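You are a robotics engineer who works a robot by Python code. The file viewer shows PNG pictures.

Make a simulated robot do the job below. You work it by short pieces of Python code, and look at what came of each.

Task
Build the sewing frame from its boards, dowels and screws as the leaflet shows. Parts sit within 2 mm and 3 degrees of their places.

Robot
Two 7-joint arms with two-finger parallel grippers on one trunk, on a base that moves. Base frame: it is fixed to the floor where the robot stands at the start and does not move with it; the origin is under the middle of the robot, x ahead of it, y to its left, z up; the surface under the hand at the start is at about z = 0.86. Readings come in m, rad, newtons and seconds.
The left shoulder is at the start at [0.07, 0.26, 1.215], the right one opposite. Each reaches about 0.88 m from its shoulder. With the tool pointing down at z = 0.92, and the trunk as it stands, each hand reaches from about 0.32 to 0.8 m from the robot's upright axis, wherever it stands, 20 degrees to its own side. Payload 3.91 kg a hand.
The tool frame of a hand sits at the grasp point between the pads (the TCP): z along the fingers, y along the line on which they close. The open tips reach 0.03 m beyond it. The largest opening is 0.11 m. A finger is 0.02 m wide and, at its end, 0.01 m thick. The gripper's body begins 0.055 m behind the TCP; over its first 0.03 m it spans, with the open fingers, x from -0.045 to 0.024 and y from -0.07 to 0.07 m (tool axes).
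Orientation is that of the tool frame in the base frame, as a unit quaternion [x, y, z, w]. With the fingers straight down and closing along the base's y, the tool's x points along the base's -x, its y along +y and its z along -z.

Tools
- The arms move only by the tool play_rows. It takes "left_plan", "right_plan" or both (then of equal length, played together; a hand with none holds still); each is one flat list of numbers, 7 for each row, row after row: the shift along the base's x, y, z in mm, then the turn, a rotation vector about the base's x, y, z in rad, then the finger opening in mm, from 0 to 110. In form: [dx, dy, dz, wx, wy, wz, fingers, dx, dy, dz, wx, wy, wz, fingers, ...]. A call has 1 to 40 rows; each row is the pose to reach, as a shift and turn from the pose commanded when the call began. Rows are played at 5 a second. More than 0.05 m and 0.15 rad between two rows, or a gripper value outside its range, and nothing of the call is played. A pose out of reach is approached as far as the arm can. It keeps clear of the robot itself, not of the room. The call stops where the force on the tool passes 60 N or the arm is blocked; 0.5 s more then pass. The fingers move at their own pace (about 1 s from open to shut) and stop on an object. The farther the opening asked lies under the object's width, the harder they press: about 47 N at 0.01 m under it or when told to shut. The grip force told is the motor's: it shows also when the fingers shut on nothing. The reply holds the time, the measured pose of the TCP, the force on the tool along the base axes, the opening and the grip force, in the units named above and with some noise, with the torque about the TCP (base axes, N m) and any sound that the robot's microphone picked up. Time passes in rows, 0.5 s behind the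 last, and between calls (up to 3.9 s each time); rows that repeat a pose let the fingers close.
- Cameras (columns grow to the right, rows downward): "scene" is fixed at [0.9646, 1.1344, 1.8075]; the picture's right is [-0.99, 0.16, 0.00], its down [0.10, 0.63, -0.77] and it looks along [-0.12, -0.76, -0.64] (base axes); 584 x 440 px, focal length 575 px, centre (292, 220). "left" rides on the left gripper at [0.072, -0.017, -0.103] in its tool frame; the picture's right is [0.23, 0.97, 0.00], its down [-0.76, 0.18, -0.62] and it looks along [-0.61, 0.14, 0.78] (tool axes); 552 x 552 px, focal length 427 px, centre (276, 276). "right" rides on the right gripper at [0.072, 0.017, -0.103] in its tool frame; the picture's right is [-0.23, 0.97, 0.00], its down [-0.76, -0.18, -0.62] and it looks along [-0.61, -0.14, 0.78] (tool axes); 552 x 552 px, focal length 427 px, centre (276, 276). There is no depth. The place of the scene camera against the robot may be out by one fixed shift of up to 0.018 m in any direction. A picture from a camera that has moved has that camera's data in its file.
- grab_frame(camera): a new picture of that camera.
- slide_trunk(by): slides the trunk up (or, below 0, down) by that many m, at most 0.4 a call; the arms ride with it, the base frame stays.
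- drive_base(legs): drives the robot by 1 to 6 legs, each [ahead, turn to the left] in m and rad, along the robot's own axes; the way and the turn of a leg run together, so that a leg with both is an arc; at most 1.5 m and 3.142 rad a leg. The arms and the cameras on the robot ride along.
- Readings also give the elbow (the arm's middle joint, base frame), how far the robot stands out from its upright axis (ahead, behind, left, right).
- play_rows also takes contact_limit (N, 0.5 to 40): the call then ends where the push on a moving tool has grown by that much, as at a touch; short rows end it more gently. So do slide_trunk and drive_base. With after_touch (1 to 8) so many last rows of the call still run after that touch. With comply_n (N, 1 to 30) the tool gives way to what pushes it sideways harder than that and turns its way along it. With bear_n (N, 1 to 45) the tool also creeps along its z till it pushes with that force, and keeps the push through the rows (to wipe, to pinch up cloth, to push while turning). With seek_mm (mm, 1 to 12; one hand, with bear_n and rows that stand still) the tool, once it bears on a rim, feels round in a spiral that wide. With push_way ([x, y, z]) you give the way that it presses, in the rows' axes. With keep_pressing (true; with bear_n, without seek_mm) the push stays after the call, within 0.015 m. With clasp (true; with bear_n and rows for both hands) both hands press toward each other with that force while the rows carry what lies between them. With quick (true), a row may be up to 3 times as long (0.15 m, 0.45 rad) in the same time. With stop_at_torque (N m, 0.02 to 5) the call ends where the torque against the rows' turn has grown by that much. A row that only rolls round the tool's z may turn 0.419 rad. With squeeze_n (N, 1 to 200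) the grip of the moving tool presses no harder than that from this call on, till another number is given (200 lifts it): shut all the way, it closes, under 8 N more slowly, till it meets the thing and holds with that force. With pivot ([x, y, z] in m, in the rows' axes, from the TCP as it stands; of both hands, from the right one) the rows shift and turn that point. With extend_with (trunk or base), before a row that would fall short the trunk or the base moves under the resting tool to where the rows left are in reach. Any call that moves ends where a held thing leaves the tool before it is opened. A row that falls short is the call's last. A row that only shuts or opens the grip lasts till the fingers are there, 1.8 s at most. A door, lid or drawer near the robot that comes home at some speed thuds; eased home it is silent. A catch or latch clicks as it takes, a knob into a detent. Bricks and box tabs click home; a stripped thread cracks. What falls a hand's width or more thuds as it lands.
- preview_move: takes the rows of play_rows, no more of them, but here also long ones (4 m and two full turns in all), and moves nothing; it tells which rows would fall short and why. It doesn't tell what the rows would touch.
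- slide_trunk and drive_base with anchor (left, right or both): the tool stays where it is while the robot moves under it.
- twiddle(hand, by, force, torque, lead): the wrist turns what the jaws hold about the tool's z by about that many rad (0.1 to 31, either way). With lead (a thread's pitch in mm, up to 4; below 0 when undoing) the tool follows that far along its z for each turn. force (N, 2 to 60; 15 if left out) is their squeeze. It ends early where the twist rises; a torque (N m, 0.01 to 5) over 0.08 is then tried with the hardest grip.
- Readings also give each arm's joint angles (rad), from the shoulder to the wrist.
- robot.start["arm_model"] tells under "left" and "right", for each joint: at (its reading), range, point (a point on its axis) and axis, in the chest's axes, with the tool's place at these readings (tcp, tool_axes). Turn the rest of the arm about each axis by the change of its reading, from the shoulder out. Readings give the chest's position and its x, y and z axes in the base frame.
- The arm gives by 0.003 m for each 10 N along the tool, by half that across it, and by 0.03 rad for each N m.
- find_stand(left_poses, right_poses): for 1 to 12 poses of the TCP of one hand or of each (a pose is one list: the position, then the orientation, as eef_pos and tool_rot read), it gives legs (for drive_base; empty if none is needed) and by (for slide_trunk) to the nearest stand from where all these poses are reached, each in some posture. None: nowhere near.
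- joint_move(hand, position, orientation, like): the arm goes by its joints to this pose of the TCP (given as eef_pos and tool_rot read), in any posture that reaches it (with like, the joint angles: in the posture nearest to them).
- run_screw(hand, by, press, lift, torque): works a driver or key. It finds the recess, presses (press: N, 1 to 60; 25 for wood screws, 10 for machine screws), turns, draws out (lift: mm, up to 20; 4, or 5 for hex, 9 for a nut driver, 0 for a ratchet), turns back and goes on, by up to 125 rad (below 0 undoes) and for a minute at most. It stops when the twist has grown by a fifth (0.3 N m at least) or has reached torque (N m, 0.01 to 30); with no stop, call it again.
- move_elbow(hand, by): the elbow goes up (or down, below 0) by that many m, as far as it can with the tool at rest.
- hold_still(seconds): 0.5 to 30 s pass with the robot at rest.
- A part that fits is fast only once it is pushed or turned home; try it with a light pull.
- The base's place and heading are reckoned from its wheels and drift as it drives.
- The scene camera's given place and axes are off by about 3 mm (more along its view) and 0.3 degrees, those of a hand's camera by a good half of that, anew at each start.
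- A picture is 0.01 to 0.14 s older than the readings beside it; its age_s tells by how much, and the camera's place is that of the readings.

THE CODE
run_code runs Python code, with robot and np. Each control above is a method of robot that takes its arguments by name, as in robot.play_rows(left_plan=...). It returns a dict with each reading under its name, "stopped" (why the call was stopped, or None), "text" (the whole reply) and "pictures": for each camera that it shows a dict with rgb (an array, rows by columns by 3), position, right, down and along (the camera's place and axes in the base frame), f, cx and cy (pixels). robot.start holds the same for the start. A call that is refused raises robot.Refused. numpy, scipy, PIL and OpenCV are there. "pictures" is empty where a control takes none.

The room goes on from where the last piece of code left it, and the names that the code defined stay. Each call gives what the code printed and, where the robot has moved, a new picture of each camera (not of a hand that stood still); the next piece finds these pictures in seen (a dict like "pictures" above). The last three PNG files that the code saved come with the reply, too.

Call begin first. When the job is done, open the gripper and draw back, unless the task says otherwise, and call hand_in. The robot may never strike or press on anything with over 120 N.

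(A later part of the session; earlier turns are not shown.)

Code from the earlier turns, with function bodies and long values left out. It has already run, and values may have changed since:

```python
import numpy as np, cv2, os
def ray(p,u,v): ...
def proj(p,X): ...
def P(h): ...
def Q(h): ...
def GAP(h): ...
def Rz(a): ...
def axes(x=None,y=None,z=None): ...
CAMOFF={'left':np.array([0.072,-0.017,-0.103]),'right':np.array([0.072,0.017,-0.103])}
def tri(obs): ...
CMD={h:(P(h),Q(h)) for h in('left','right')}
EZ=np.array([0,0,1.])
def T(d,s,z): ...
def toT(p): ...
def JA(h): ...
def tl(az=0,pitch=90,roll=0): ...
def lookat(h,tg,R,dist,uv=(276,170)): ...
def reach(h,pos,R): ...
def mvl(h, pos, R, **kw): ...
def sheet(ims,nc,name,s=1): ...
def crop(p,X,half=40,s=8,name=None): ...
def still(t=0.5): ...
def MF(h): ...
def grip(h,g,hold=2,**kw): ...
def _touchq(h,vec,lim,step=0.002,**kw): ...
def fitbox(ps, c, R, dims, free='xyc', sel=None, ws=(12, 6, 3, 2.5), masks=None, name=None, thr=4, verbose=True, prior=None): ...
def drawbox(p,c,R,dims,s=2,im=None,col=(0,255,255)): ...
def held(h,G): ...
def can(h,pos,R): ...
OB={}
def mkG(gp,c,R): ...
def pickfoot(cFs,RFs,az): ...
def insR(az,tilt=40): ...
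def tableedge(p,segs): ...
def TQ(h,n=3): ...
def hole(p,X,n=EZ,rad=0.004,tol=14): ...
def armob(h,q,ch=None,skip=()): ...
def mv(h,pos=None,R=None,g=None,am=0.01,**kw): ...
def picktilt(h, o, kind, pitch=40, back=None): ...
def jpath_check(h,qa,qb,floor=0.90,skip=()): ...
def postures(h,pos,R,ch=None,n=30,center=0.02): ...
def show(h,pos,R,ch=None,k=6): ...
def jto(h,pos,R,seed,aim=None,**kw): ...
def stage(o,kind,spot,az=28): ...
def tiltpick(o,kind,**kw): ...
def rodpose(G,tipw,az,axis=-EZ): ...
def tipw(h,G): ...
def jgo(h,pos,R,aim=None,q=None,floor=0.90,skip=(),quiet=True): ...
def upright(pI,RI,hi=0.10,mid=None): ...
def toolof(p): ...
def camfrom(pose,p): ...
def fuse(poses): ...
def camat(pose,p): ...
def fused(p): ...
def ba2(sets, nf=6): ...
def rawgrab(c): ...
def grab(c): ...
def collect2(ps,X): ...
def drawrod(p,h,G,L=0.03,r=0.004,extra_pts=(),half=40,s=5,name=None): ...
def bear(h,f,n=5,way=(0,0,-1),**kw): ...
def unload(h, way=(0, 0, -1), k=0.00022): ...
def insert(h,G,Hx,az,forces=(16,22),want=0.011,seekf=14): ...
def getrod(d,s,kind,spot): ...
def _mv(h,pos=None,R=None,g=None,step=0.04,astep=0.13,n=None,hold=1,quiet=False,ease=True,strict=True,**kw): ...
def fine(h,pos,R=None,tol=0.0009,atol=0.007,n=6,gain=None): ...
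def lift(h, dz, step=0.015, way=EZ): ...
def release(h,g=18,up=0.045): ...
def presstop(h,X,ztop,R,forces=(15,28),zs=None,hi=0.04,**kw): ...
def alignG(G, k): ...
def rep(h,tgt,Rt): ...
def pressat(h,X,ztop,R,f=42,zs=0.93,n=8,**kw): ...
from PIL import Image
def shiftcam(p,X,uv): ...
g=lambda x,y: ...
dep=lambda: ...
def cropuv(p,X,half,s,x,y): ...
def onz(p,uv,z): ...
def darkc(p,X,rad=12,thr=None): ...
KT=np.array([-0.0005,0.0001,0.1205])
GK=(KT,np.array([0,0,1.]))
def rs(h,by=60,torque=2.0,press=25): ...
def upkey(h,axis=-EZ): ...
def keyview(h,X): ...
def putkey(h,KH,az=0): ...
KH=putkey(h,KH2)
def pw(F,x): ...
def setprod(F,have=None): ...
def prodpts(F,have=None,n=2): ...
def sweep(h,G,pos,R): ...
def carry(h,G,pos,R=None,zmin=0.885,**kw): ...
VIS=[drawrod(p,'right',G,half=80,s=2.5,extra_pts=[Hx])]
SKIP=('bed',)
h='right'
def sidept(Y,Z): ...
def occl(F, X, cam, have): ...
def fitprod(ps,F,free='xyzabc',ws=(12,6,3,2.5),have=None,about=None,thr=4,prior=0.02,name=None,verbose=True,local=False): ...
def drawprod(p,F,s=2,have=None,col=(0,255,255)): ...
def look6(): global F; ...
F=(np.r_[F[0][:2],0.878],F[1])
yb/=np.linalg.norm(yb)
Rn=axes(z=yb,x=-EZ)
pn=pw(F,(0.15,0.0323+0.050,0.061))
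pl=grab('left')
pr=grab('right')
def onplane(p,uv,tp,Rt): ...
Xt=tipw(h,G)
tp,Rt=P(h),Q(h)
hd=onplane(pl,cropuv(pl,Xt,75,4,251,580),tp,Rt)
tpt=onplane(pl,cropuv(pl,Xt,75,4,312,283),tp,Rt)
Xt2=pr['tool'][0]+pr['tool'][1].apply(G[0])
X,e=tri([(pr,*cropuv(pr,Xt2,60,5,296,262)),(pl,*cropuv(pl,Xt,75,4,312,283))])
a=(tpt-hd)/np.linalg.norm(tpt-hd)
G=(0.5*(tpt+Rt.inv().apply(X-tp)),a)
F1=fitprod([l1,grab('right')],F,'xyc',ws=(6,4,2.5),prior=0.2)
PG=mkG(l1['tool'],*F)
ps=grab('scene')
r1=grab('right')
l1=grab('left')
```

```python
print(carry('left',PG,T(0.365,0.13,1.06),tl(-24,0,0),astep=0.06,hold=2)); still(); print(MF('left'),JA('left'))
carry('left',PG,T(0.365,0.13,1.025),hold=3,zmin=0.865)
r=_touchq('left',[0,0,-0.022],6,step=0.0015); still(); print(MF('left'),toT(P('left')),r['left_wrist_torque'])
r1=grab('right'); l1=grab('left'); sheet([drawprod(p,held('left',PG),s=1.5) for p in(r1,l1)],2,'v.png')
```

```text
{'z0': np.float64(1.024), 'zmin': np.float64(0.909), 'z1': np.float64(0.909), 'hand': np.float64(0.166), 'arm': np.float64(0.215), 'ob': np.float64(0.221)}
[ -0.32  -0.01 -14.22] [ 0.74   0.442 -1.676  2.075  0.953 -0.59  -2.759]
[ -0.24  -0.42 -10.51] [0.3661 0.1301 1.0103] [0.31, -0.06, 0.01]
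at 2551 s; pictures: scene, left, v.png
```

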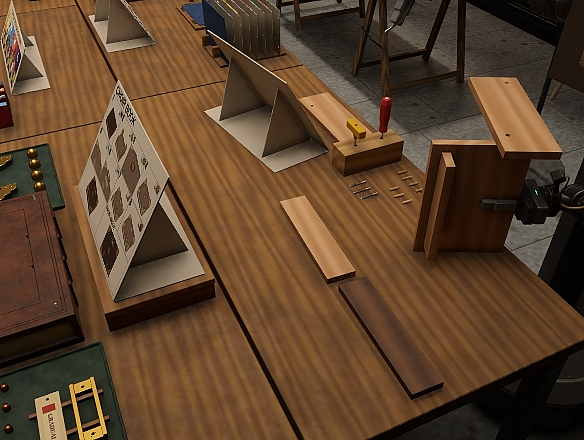

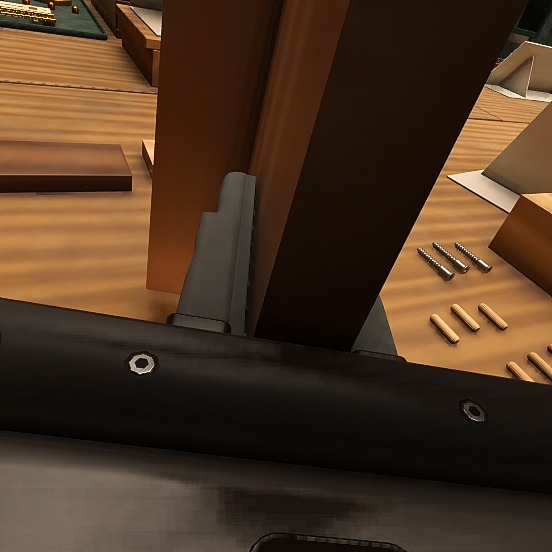

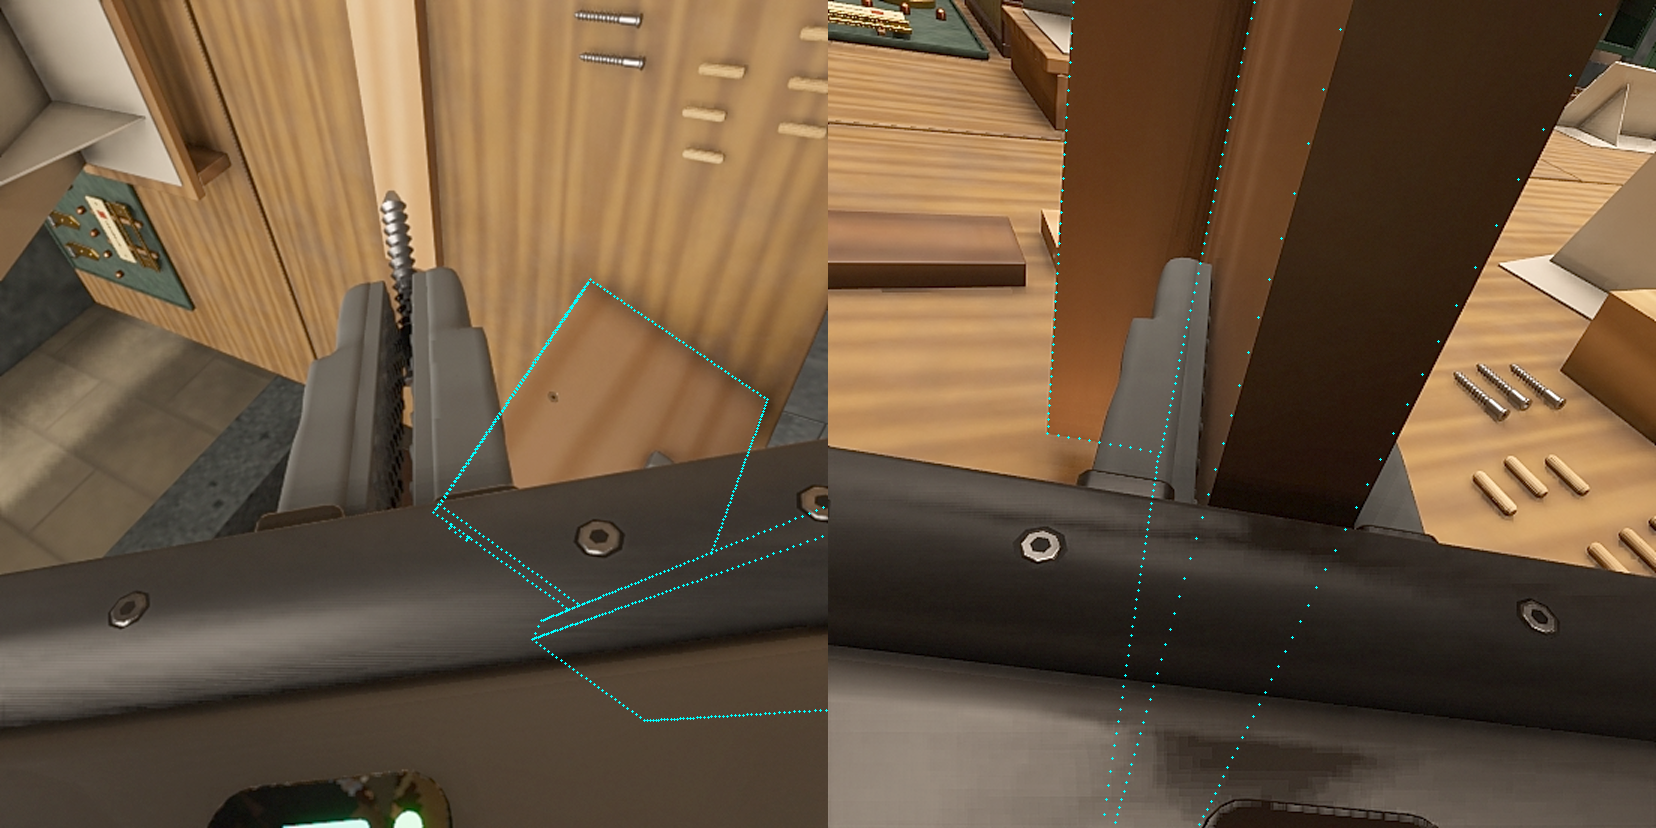

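```python
_mv('left',CMD['left'][0]-EZ*0.0015,n=2,hold=3,quiet=True); still(); print(MF('left'),toT(P('left')),toT(Q('left').apply([0,0,1])))
F=held('left',PG); setprod(F); Hx=pw(F,(-0.018,0.0903,0.061)); print(toT(Hx))
R=tl(25,72); pos=Hx+EZ*0.21-R.apply(CAMOFF[h]); print(toT(pos),reach(h,pos,R))
mv(h,T(0.40,-0.08,1.34),tl(25,65,40),quiet=True); mv(h,pos,R,quiet=True,hold=3); print(JA(h))
a1=grab(h); Image.fromarray(drawprod(a1,F)).save('v.png'); Image.fromarray(np.clip(255*(crop(a1,Hx,20,16)/255.)**0.5,0,255).astype(np.uint8)).save('v2.png')
```

```text
[1.52 1.42 0.52] [0.3647 0.1303 1.0092] [ 0.9119 -0.4102  0.0077]
[0.37   0.1263 1.1765]
[0.3296 0.1263 1.2663] True
[ 2.375  0.049 -1.862  1.918 -1.066  0.358  0.094]
at 2559 s; pictures: scene, right, left, v.png, v2.png
```

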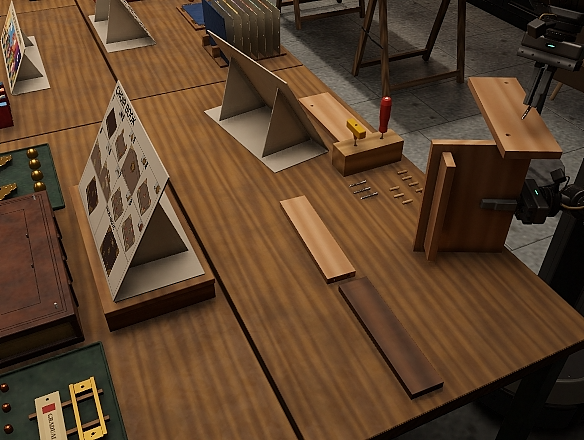

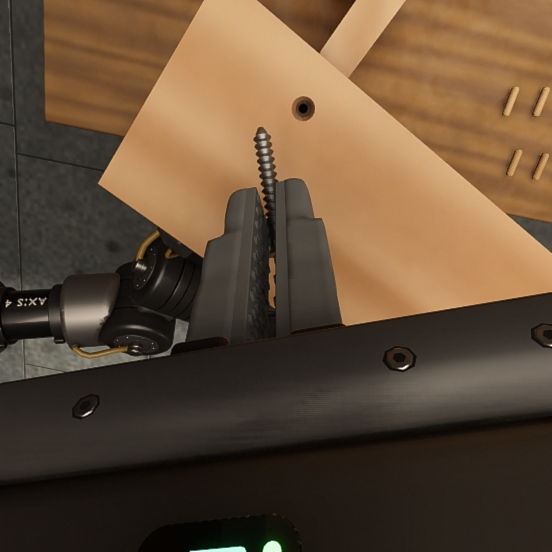

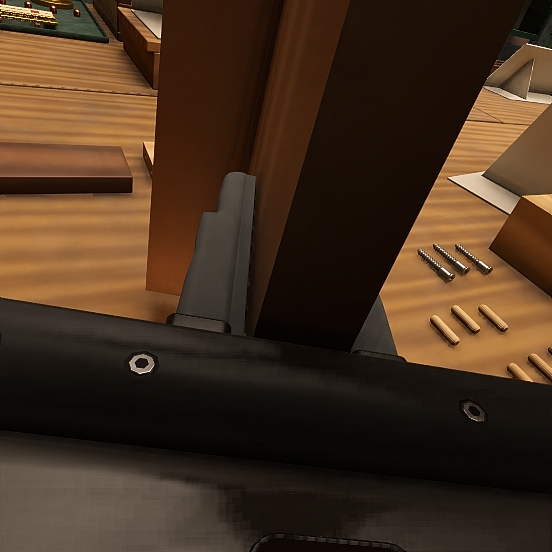

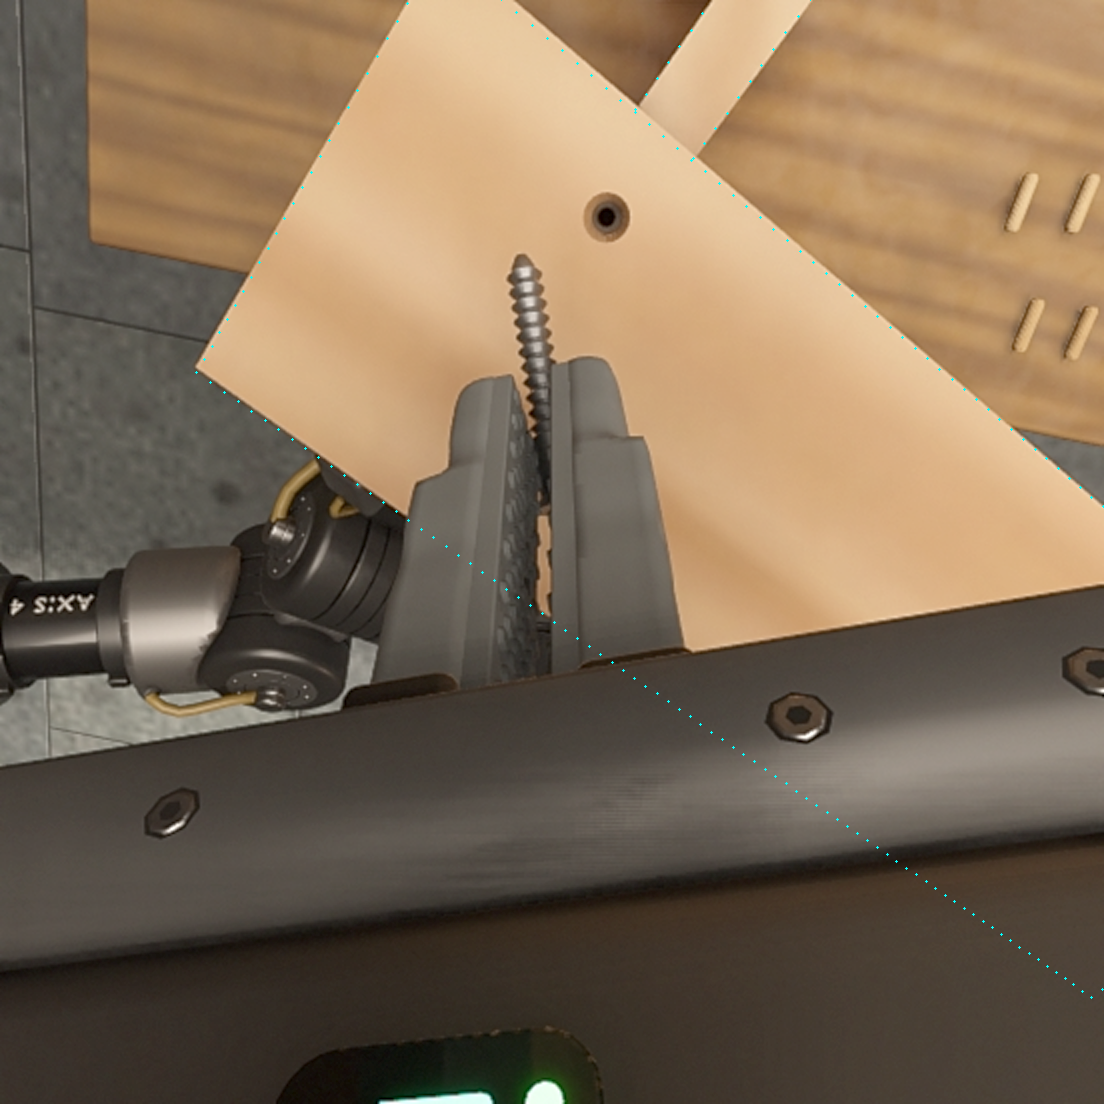

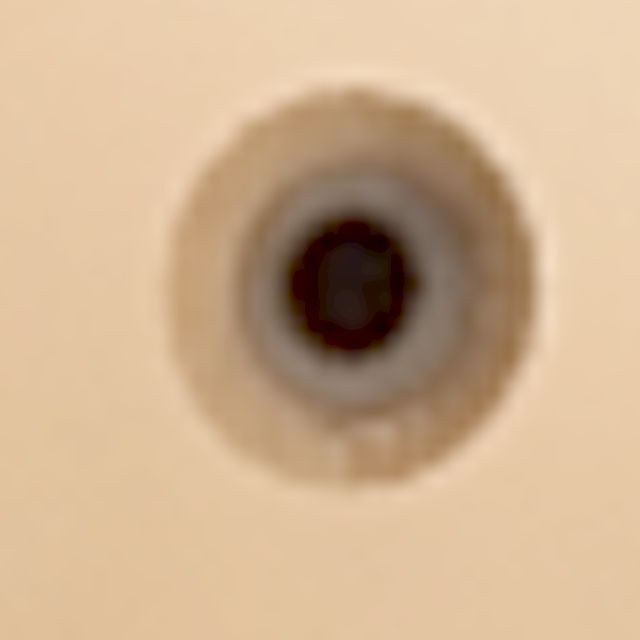

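```python
F=(np.r_[F[0][:2],1.160],F[1]); setprod(F)
Hx=onz(a1,cropuv(a1,Hx,20,16,352,289),1.178); print(toT(Hx))
def insscrew(h,G,Hx,az):
    global VIS
    pI,RI=rodpose(G,Hx,az)
    mv(h,pI+EZ*0.008,RI,step=0.025,floor=0.86,hold=3,quiet=True,om=0.003,skip=SKIP)
    for i in range(3):
        p=grab(h); t=p['tool'][0]+p['tool'][1].apply(G[0]); e=Hx-t; e[2]=0
        if np.linalg.norm(e)<0.0008: break
        _mv(h,CMD[h][0]+e*0.7,n=1,hold=4,quiet=True)
    VIS=[drawrod(p,h,G,r=0.0035,extra_pts=[Hx,np.r_[t[:2],Hx[2]]])]
    dep=lambda:Hx[2]-tipw(h,G)[2]; log=[]; last=-1
    for i in range(9):
        r=_touchq(h,[0,0,-min(0.012,max(0.002,0.0235-dep()))],7,step=0.001); still(); log.append((round(dep()*1000,1),round(float(MF(h)[2]),1)))
        if dep()>0.023 or (MF(h)[2]>5 and dep()>0.019) or MF(h)[2]>10: break
    print(log,(toT(tipw(h,G)-Hx)*1000).round(1)); VIS.append(drawrod(grab(h),h,G,r=0.0035,half=80,s=2.5)); sheet(VIS,2,'v.png'); return dep()
pI,RI=rodpose(G,Hx,-115); SKIP=('lside','bed')
mv(h,T(0.36,0.08,1.30),tl(45,55,90),quiet=True); mv(h,pI+EZ*0.04,RI,quiet=True)
d=insscrew(h,G,Hx,-115)
```

```text
[0.371  0.1256 1.178 ]
[(np.float64(3.3), -0.2), (np.float64(16.2), 0.5), (np.float64(22.8), 2.4), (np.float64(22.3), 6.7)] [ -0.7   1.6 -22.3]
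at 2579 s; pictures: scene, right, left, v.png
```

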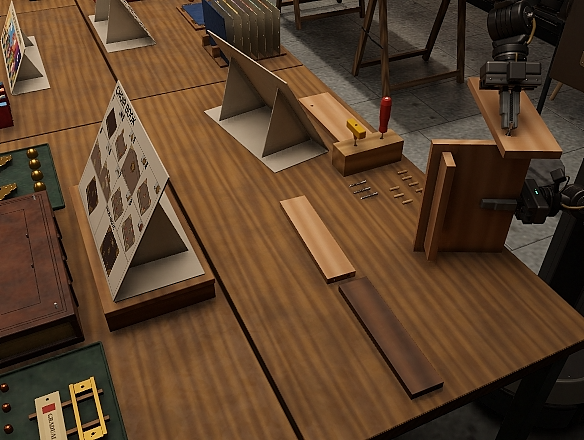

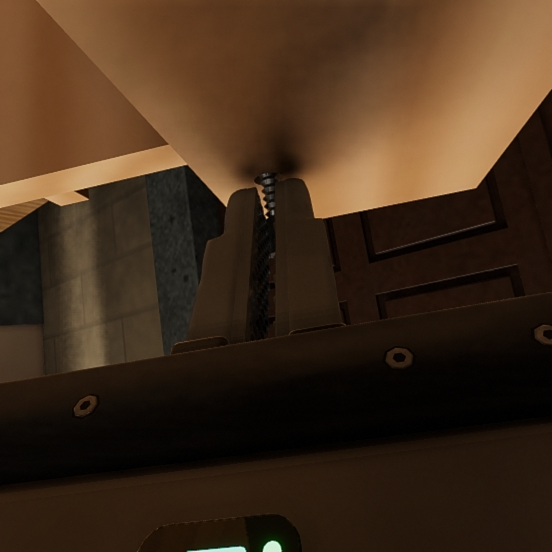

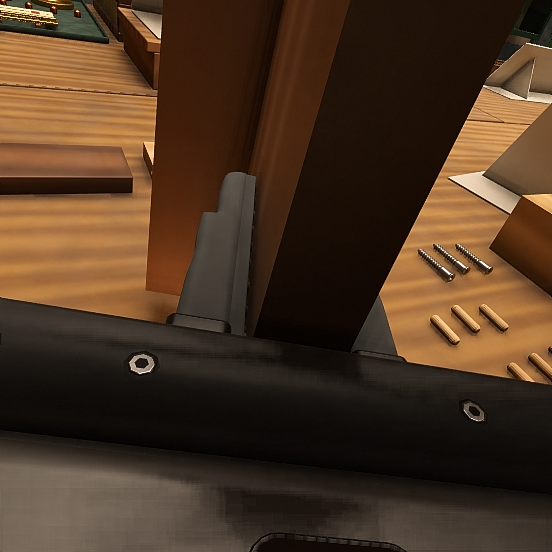

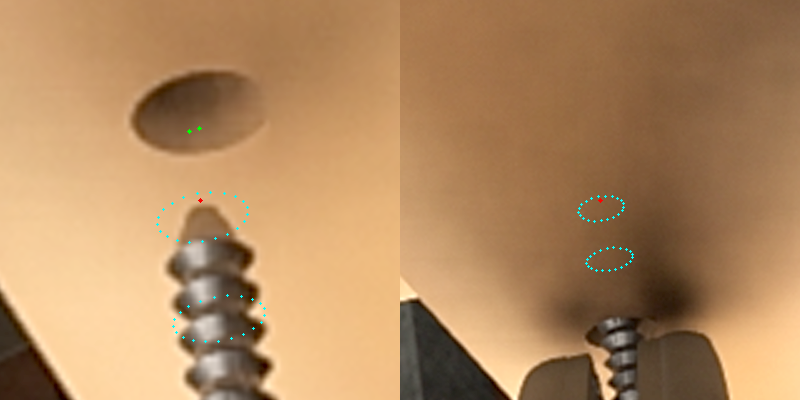

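```python
grip(h,14,hold=1); grip(h,30,hold=0); lift(h,0.06)
mv(h,T(0.38,0.04,1.33),tl(45,60,90),quiet=True); mv(h,T(0.42,-0.12,1.32),tl(10,80),quiet=True)
def getkey(h,KH):
    global KT,GK
    K0=KH+EZ*0.068
    R=tl(0,80); mvl(h,lookat(h,K0,R,0.24,(276,150)),R,g=105,hold=3,quiet=True); k1=grab(h)
    K0=onz(k1,darkc(k1,K0,22),0.998)
    R=tl(0,93); mvl(h,lookat(h,K0,R,0.22,(276,130))+EZ*0.01,R,hold=3,quiet=True); k3=grab(h)
    K0=onz(k3,darkc(k3,K0,16),0.998); KH=onz(k3,darkc(k3,KH,11),0.93)
    c,Rk,dk=fitbox([k1,k3],K0-EZ*0.0105,Rz(15.7),(0.0214,0.074,0.017),'xyzabc',ws=(8,4,2))
    lean=(K0-KH)/0.099; lean[2]=1; a=0.5*(lean/np.linalg.norm(lean)+Rk.apply([0,0,1])); kax=a/np.linalg.norm(a)
    print('hole',toT(KH),'lean',toT(lean).round(3),toT(Rk.apply([0,0,1])).round(3)); Image.fromarray(drawbox(k3,c,Rk,dk)).save('k.png')
    assert kax[2]>0.99
    xk=np.cross(Rk.apply([0,1,0]),kax); Rg=axes(z=-kax,x=xk/np.linalg.norm(xk)); pg=K0-kax*0.0105
    mv(h,pg+kax*0.06,Rg,g=105,quiet=True,skip=('key',)); mv(h,pg+kax*0.02,Rg,quiet=True,skip=('key',),hold=2)
    mv(h,pg,Rg,quiet=True,skip=('key',),hold=3); fine(h,pg,Rg,tol=0.0007,atol=0.005,n=6)
    grip(h,86,hold=1); grip(h,0,hold=4); still(); print('gap',GAP(h),MF(h)); assert 0.072<GAP(h)<0.078
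    mv(h,pg+kax*0.09,Rg,quiet=True,step=0.012,skip=('key',),hold=2); OB.pop('key',None)
    pk=grab(h); Image.fromarray(drawrod(pk,h,GK,r=0.002,half=30,s=10)).save('v.png')
    return KH
KH=getkey(h,KH)
```

```text
box c [ 0.4814 -0.2966  0.9824] x [ 0.9999 -0.0025 -0.0169] dims [21.4 74.  17. ] n 113 med 0.21 inl 0.97
hole [ 0.4813 -0.2973  0.93  ] lean [0.022 0.005 1.   ] [ 0.017 -0.014  1.   ]
gap 0.075 [0.04 0.05 0.8 ]
at 2612 s; pictures: scene, right, left, k.png, v.png
```

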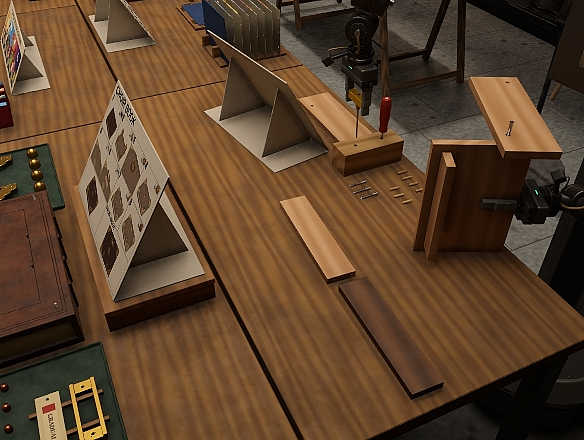

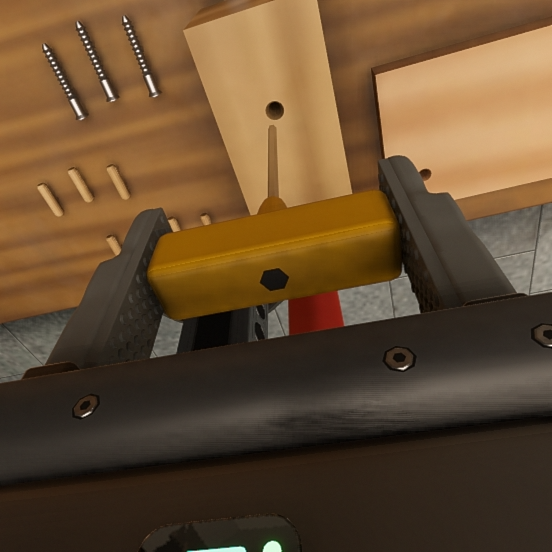

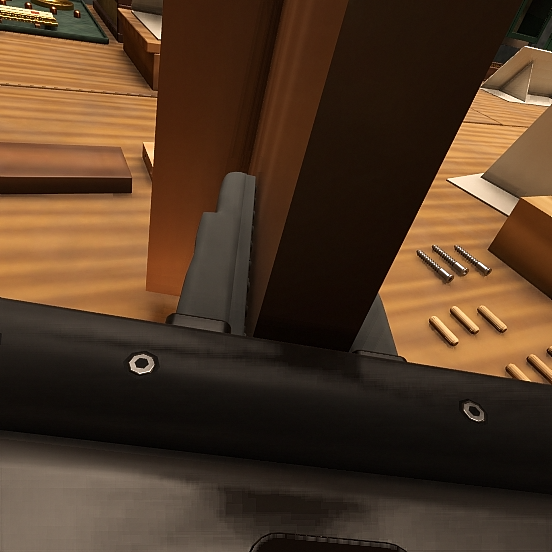

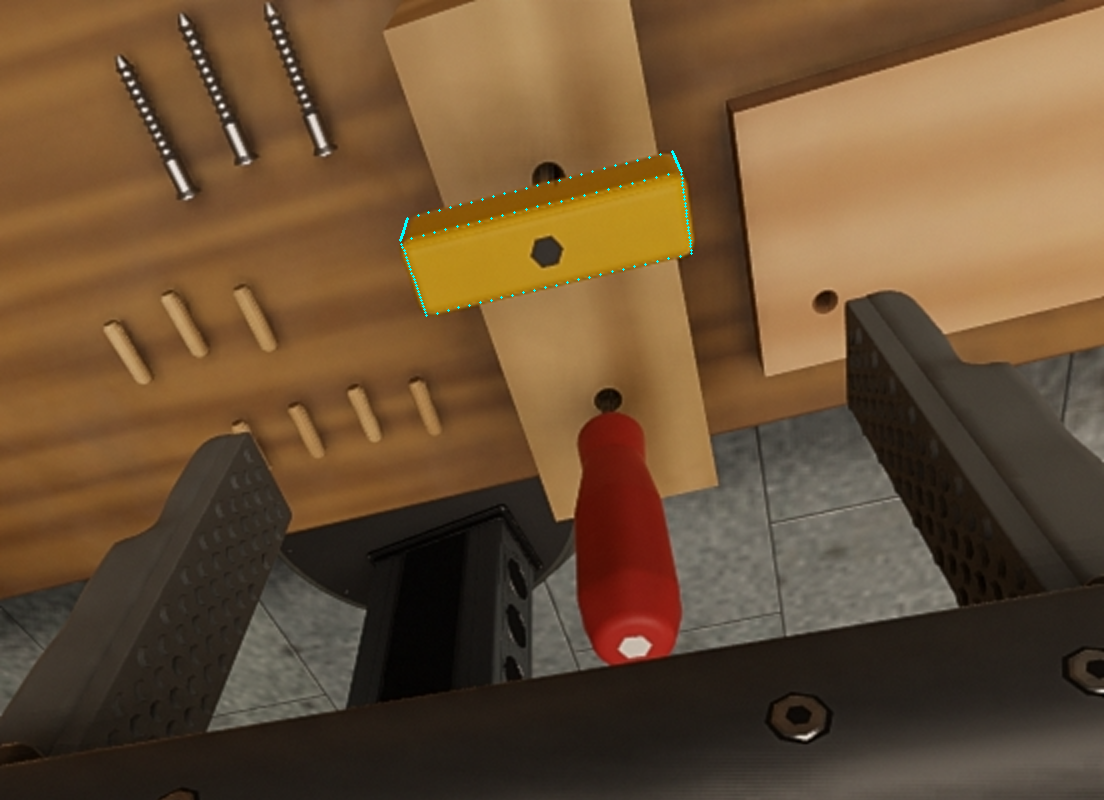

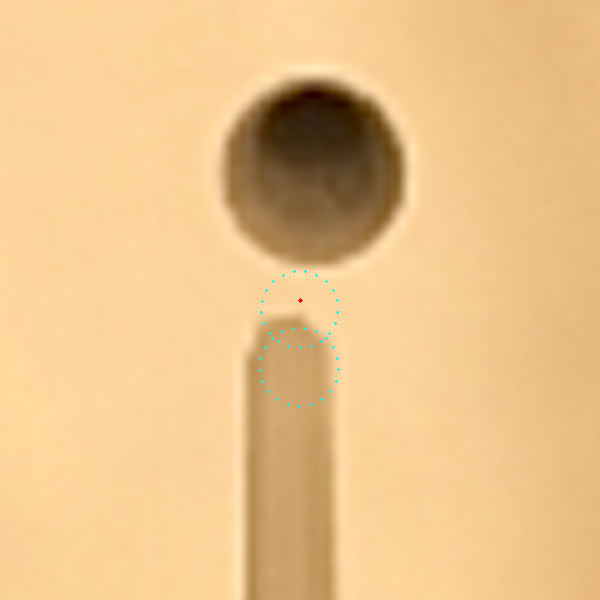

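```python
def settip(p,uv,L=0.1205):
    global KT,GK
    tp,Rt=p['tool']; o_,d_=ray(p,*uv); ot=Rt.inv().apply(o_-tp); dt=Rt.inv().apply(d_); KT=ot+dt*((L-ot[2])/dt[2]); GK=(KT,np.array([0,0,1.])); print('KT',(KT*1000).round(1))
pk=grab(h); settip(pk,cropuv(pk,pk['tool'][0]+pk['tool'][1].apply(KT),30,10,289,343))
mv(h,CMD[h][0]+EZ*0.10,tl(5,90),quiet=True); mv(h,T(0.45,-0.26,1.37),tl(10,90),quiet=True)
Hh=Hx+EZ*0.028; Rs=tl(30,90); ph=Hh+EZ*0.009-Rs.apply(KT)
mv(h,ph+EZ*0.03,Rs,quiet=True); mv(h,ph,Rs,quiet=True,hold=3); print(fine(h,ph,Rs,tol=0.0007,atol=0.005),JA(h))
p=grab(h); drawrod(p,h,GK,r=0.002,half=40,s=10,extra_pts=[Hh,Hx],name='v.png');
```

```text
KT [ -2.6  -1.  120.5]
[-0.3 -0.2  0.2] [ 2.428 -0.106 -2.056  1.325 -1.246  0.958 -0.529]
at 2624 s; pictures: scene, right, v.png
```

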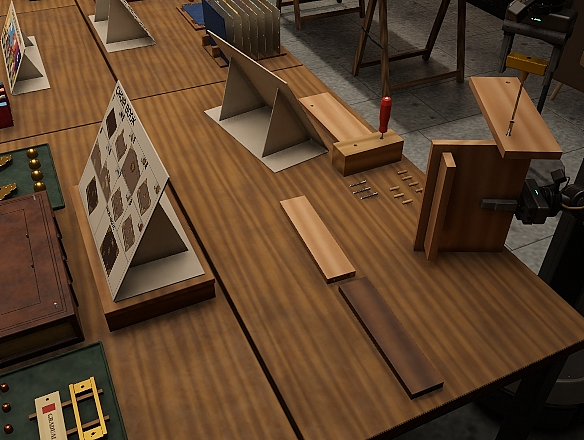

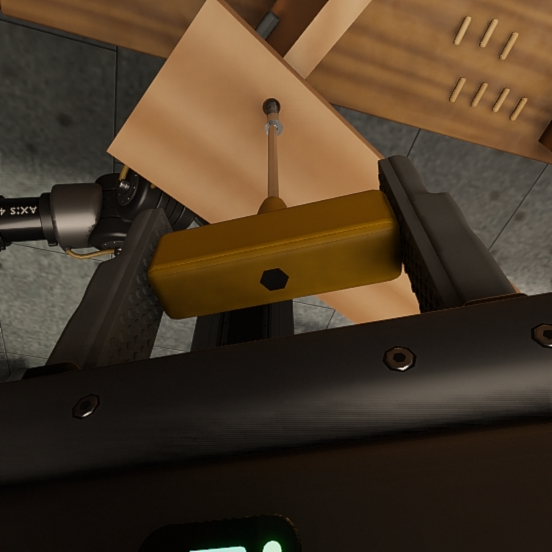

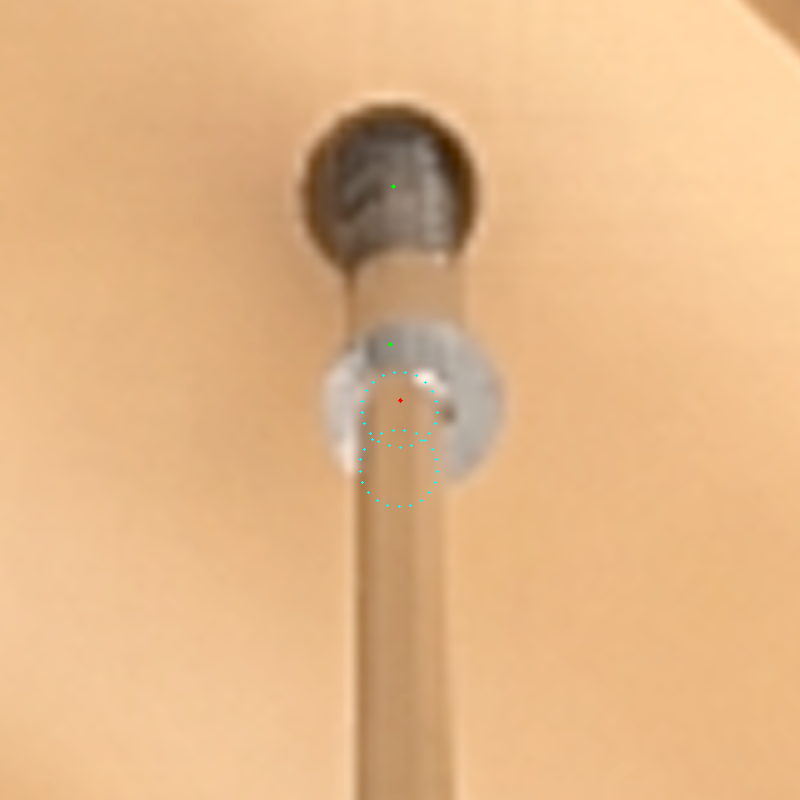

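```python
Xt=p['tool'][0]+p['tool'][1].apply(KT); uvA=cropuv(p,Xt,40,10,413,408); uvA0=cropuv(p,Xt,40,10,390,192); pA=p
R2=tl(-60,90); mv(h,Hh+EZ*0.03-Rs.apply(KT),Rs,quiet=True); mv(h,Hh+EZ*0.03-R2.apply(KT),R2,quiet=True,hold=3)
pB=grab(h); Image.fromarray(crop(pB,Hh,40,10)).save('v.png')
```

```text
at 2629 s; pictures: scene, right, left, v.png
```

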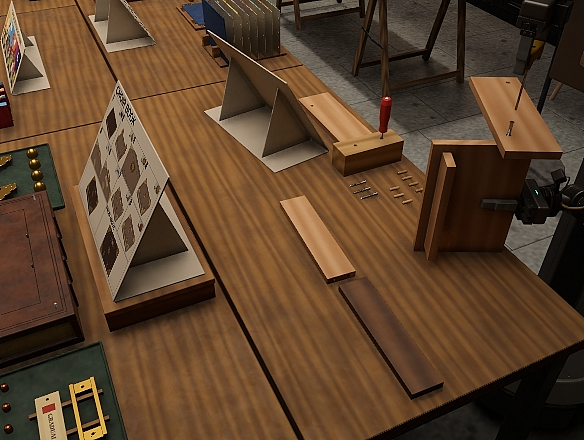

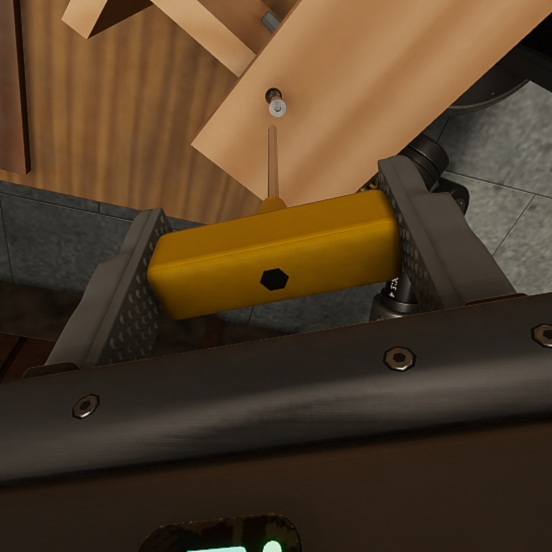

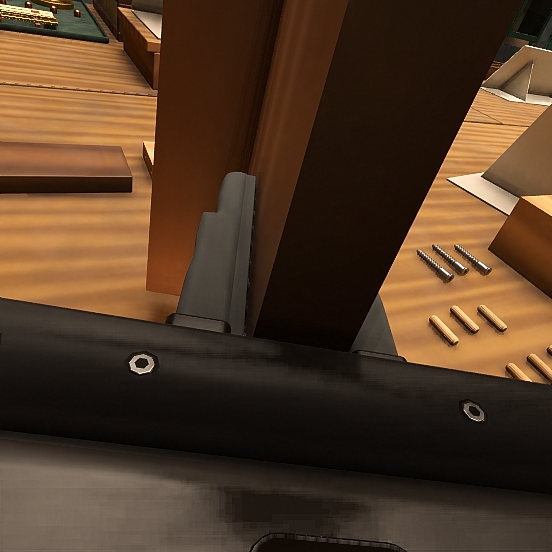

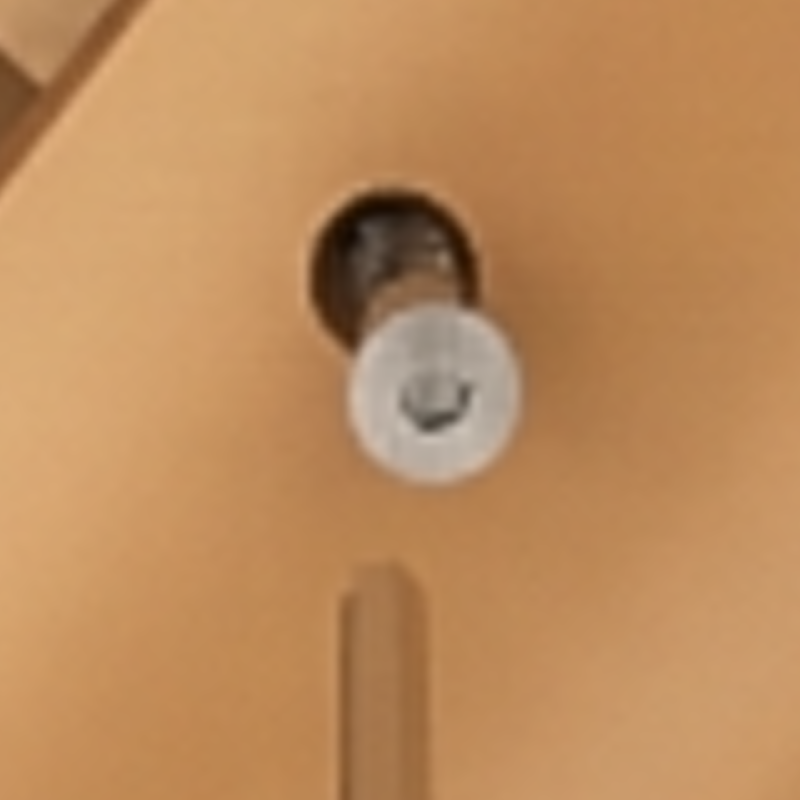

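```python
Xh_,e1=tri([(pA,*uvA),(pB,*cropuv(pB,Hh,40,10,435,395))]); Xb_,e2=tri([(pA,*uvA0),(pB,*cropuv(pB,Hh,40,10,394,275))])
print(toT(Xh_-Hx)*1000,e1,toT(Xb_-Hx)*1000,e2,'head over hole',toT(Xh_-Xb_)*1000)
```

```text
[-1.6681 -1.8569 31.7073] [0.1, 0.1] [0.3563 0.2472 2.4869] [0.03, 0.03] head over hole [-2.0244 -2.1041 29.2204]
at 2629 s; pictures: none, as the robot has not moved
```

```python
Hh=Xh_.copy(); ph=Hh+EZ*0.006-Rs.apply(KT)
mv(h,Hh+EZ*0.03-Rs.apply(KT),Rs,quiet=True); mv(h,ph,Rs,quiet=True,hold=3); print(fine(h,ph,Rs,tol=0.0007,atol=0.005))
r=rs(h); keyview(h,Hx); print(MF('left'))
```

```text
[ 0.1 -0.7 -0.1]
['turned: 0.0', 'stopped: the bit has found no recess'] stopped: the bit has found no recess | adv 15.8 z [ 0.009 -0.018 -1.   ] F [0.2, 0.9, -1.0] T [-0.03, 0.01, -0.01] J [ 2.44 -0.1  -2.09  1.41 -1.14  0.94  0.23]
tip-hole [-5.  -2.  21.4]
[-0.54 -0.52  0.48]
at 2700 s; pictures: scene, right, left, v.png
```

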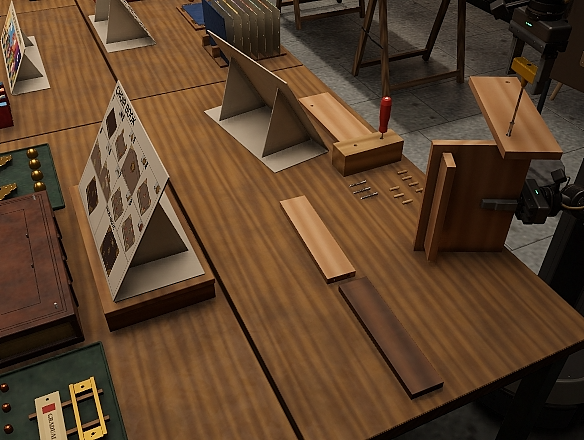

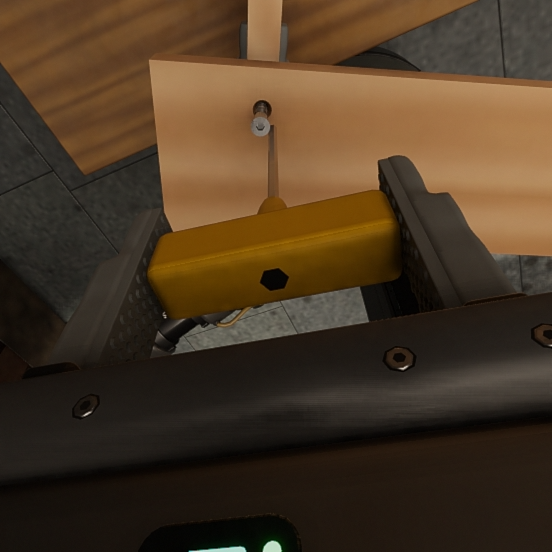

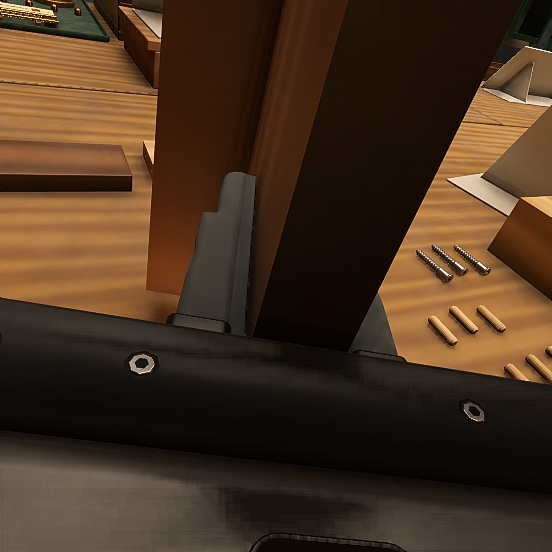

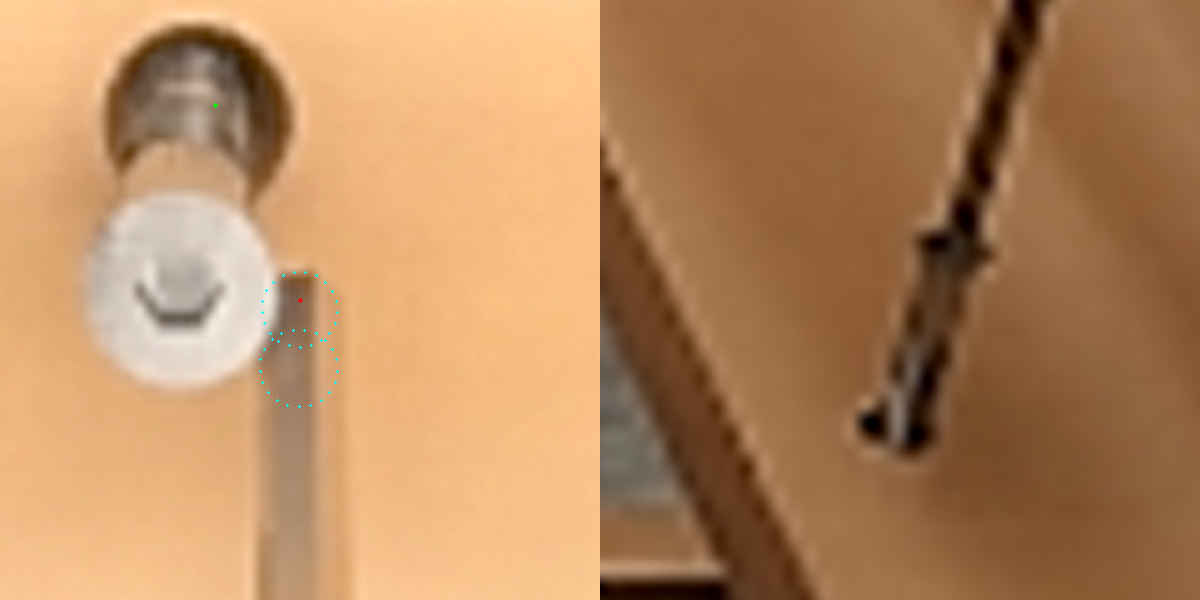

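```python
R=CMD[h][1]; pr_=grab(h); Xt=pr_['tool'][0]+pr_['tool'][1].apply(KT)
Hc=onz(pr_,cropuv(pr_,Xt,30,10,181,290),Hh[2]); aw=Xt-Hc; aw[2]=0; aw/=np.linalg.norm(aw)
_mv(h,CMD[h][0]+aw*0.003,n=1,hold=2,quiet=True); _mv(h,CMD[h][0]+EZ*0.028,step=0.008,hold=2,quiet=True); upkey(h)
def headc(p,X,rad=16):
    # bright low-saturation disc of the screw head
    u,v=proj(p,X); ui,vi=int(round(u)),int(round(v)); s=4
    im=cv2.resize(p['rgb'][vi-rad:vi+rad+1,ui-rad:ui+rad+1],None,fx=s,fy=s,interpolation=cv2.INTER_CUBIC).astype(float)
    g=im[...,2]/(im[...,0]+8); r0=0.005*427/((X-p['position'])@p['along'])*s
    Y,X_=np.mgrid[-int(r0*1.4):int(r0*1.4)+1,-int(r0*1.4):int(r0*1.4)+1]; rr=np.hypot(X_,Y); k=((rr<r0)&(rr>r0*0.55))*1.; k/=k.sum(); k2=((rr>r0*1.05)&(rr<r0*1.35))*1.; k-=k2/k2.sum()
    c=cv2.filter2D(g,-1,k,borderType=cv2.BORDER_REPLICATE); y,x=np.unravel_index(np.argmax(c),c.shape)
    return np.array([ui-rad+(x+0.5)/s,vi-rad+(y+0.5)/s])
p=grab(h); uv=headc(p,Hh,18); Hc=onz(p,uv,Hh[2]); print(toT(Hc-Hx)*1000)
drawrod(p,h,GK,r=0.002,half=40,s=10,extra_pts=[Hc,Hx],name='v.png');
```

```text
[ 0.6115  0.826  31.7073]
at 2705 s; pictures: scene, right, left, v.png
```

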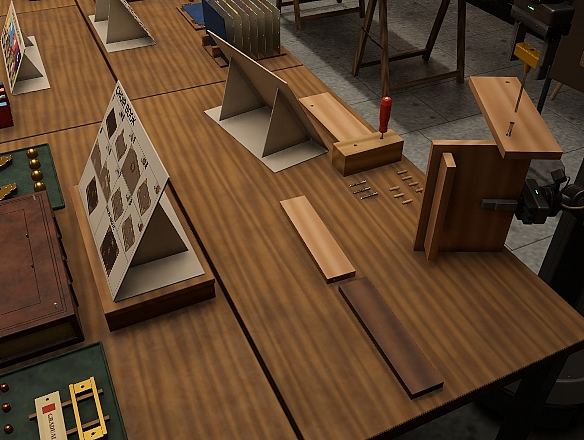

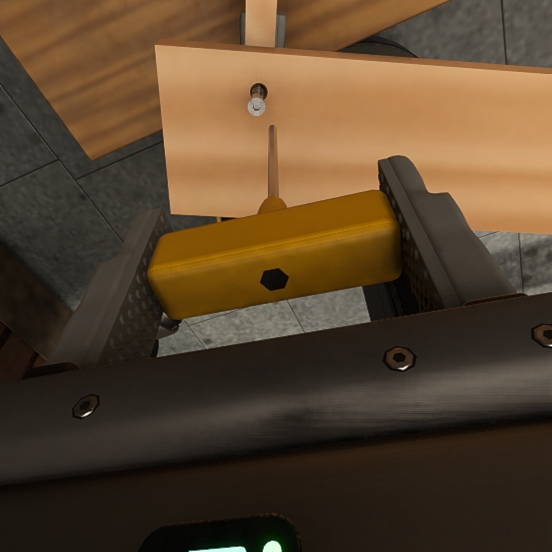

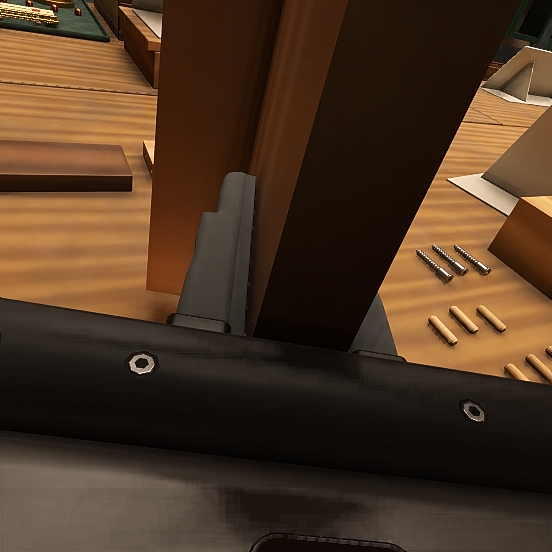

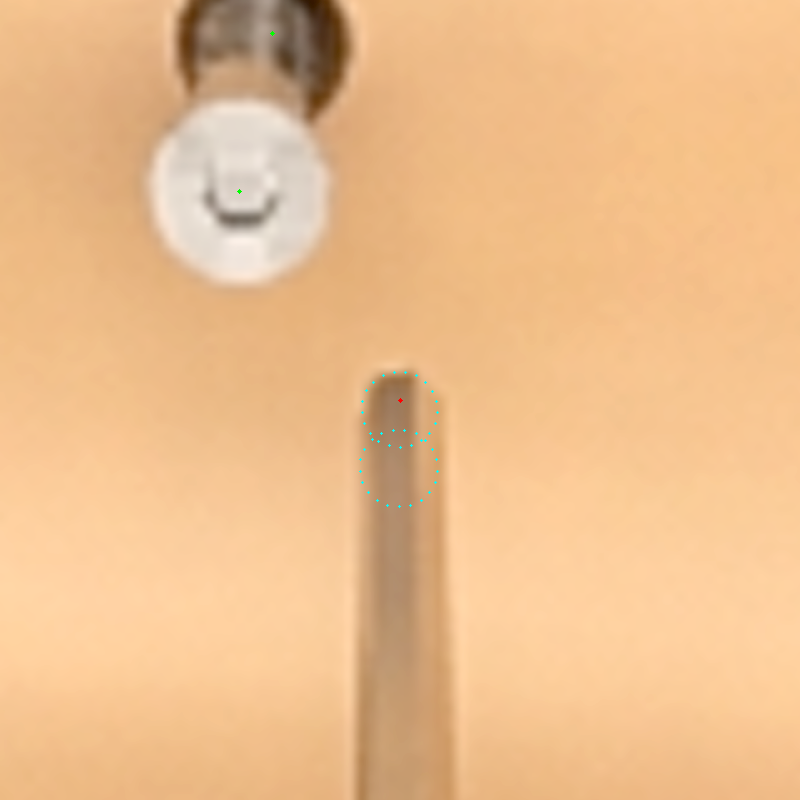

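```python
def overhead(h,Hc,gap=0.004,n=5):
    R=CMD[h][1]; _mv(h,CMD[h][0]+(np.r_[Hc[:2],tipw(h,GK)[2]]-tipw(h,GK)),n=2,hold=3,quiet=True); _mv(h,CMD[h][0]+(Hc+EZ*gap-tipw(h,GK)),n=3,hold=4,quiet=True)
    for i in range(n):
        p=grab(h); t=p['tool'][0]+p['tool'][1].apply(KT); Hm=onz(p,headc(p,Hc,14),Hc[2]); e=Hm-t; e[2]=0; print('aim',(toT(e)*1000).round(1),'gap %.1f'%((t[2]-Hc[2])*1000))
        if np.linalg.norm(e)<0.0006 or np.linalg.norm(e)>0.006: break
        _mv(h,CMD[h][0]+e*0.7,n=1,hold=4,quiet=True)
    return drawrod(p,h,GK,r=0.002,half=25,s=12,extra_pts=[Hm])
v1=overhead(h,Hc)
r=_touchq(h,[0,0,-0.012],3,step=0.001); still(); print(MF(h),'tip-head',(toT(tipw(h,GK)-Hc)*1000).round(1))
sheet([v1,drawrod(grab(h),h,GK,r=0.002,half=25,s=12)],2,'v.png')
```

```text
aim [0.4 2.2 0. ] gap 3.6
aim [-0.6  1.   0. ] gap 3.9
aim [0.  0.3 0. ] gap 3.8
[-0.31 -0.16  1.04] tip-head [-1.2  1.4 -2.4]
at 2715 s; pictures: scene, right, left, v.png
```

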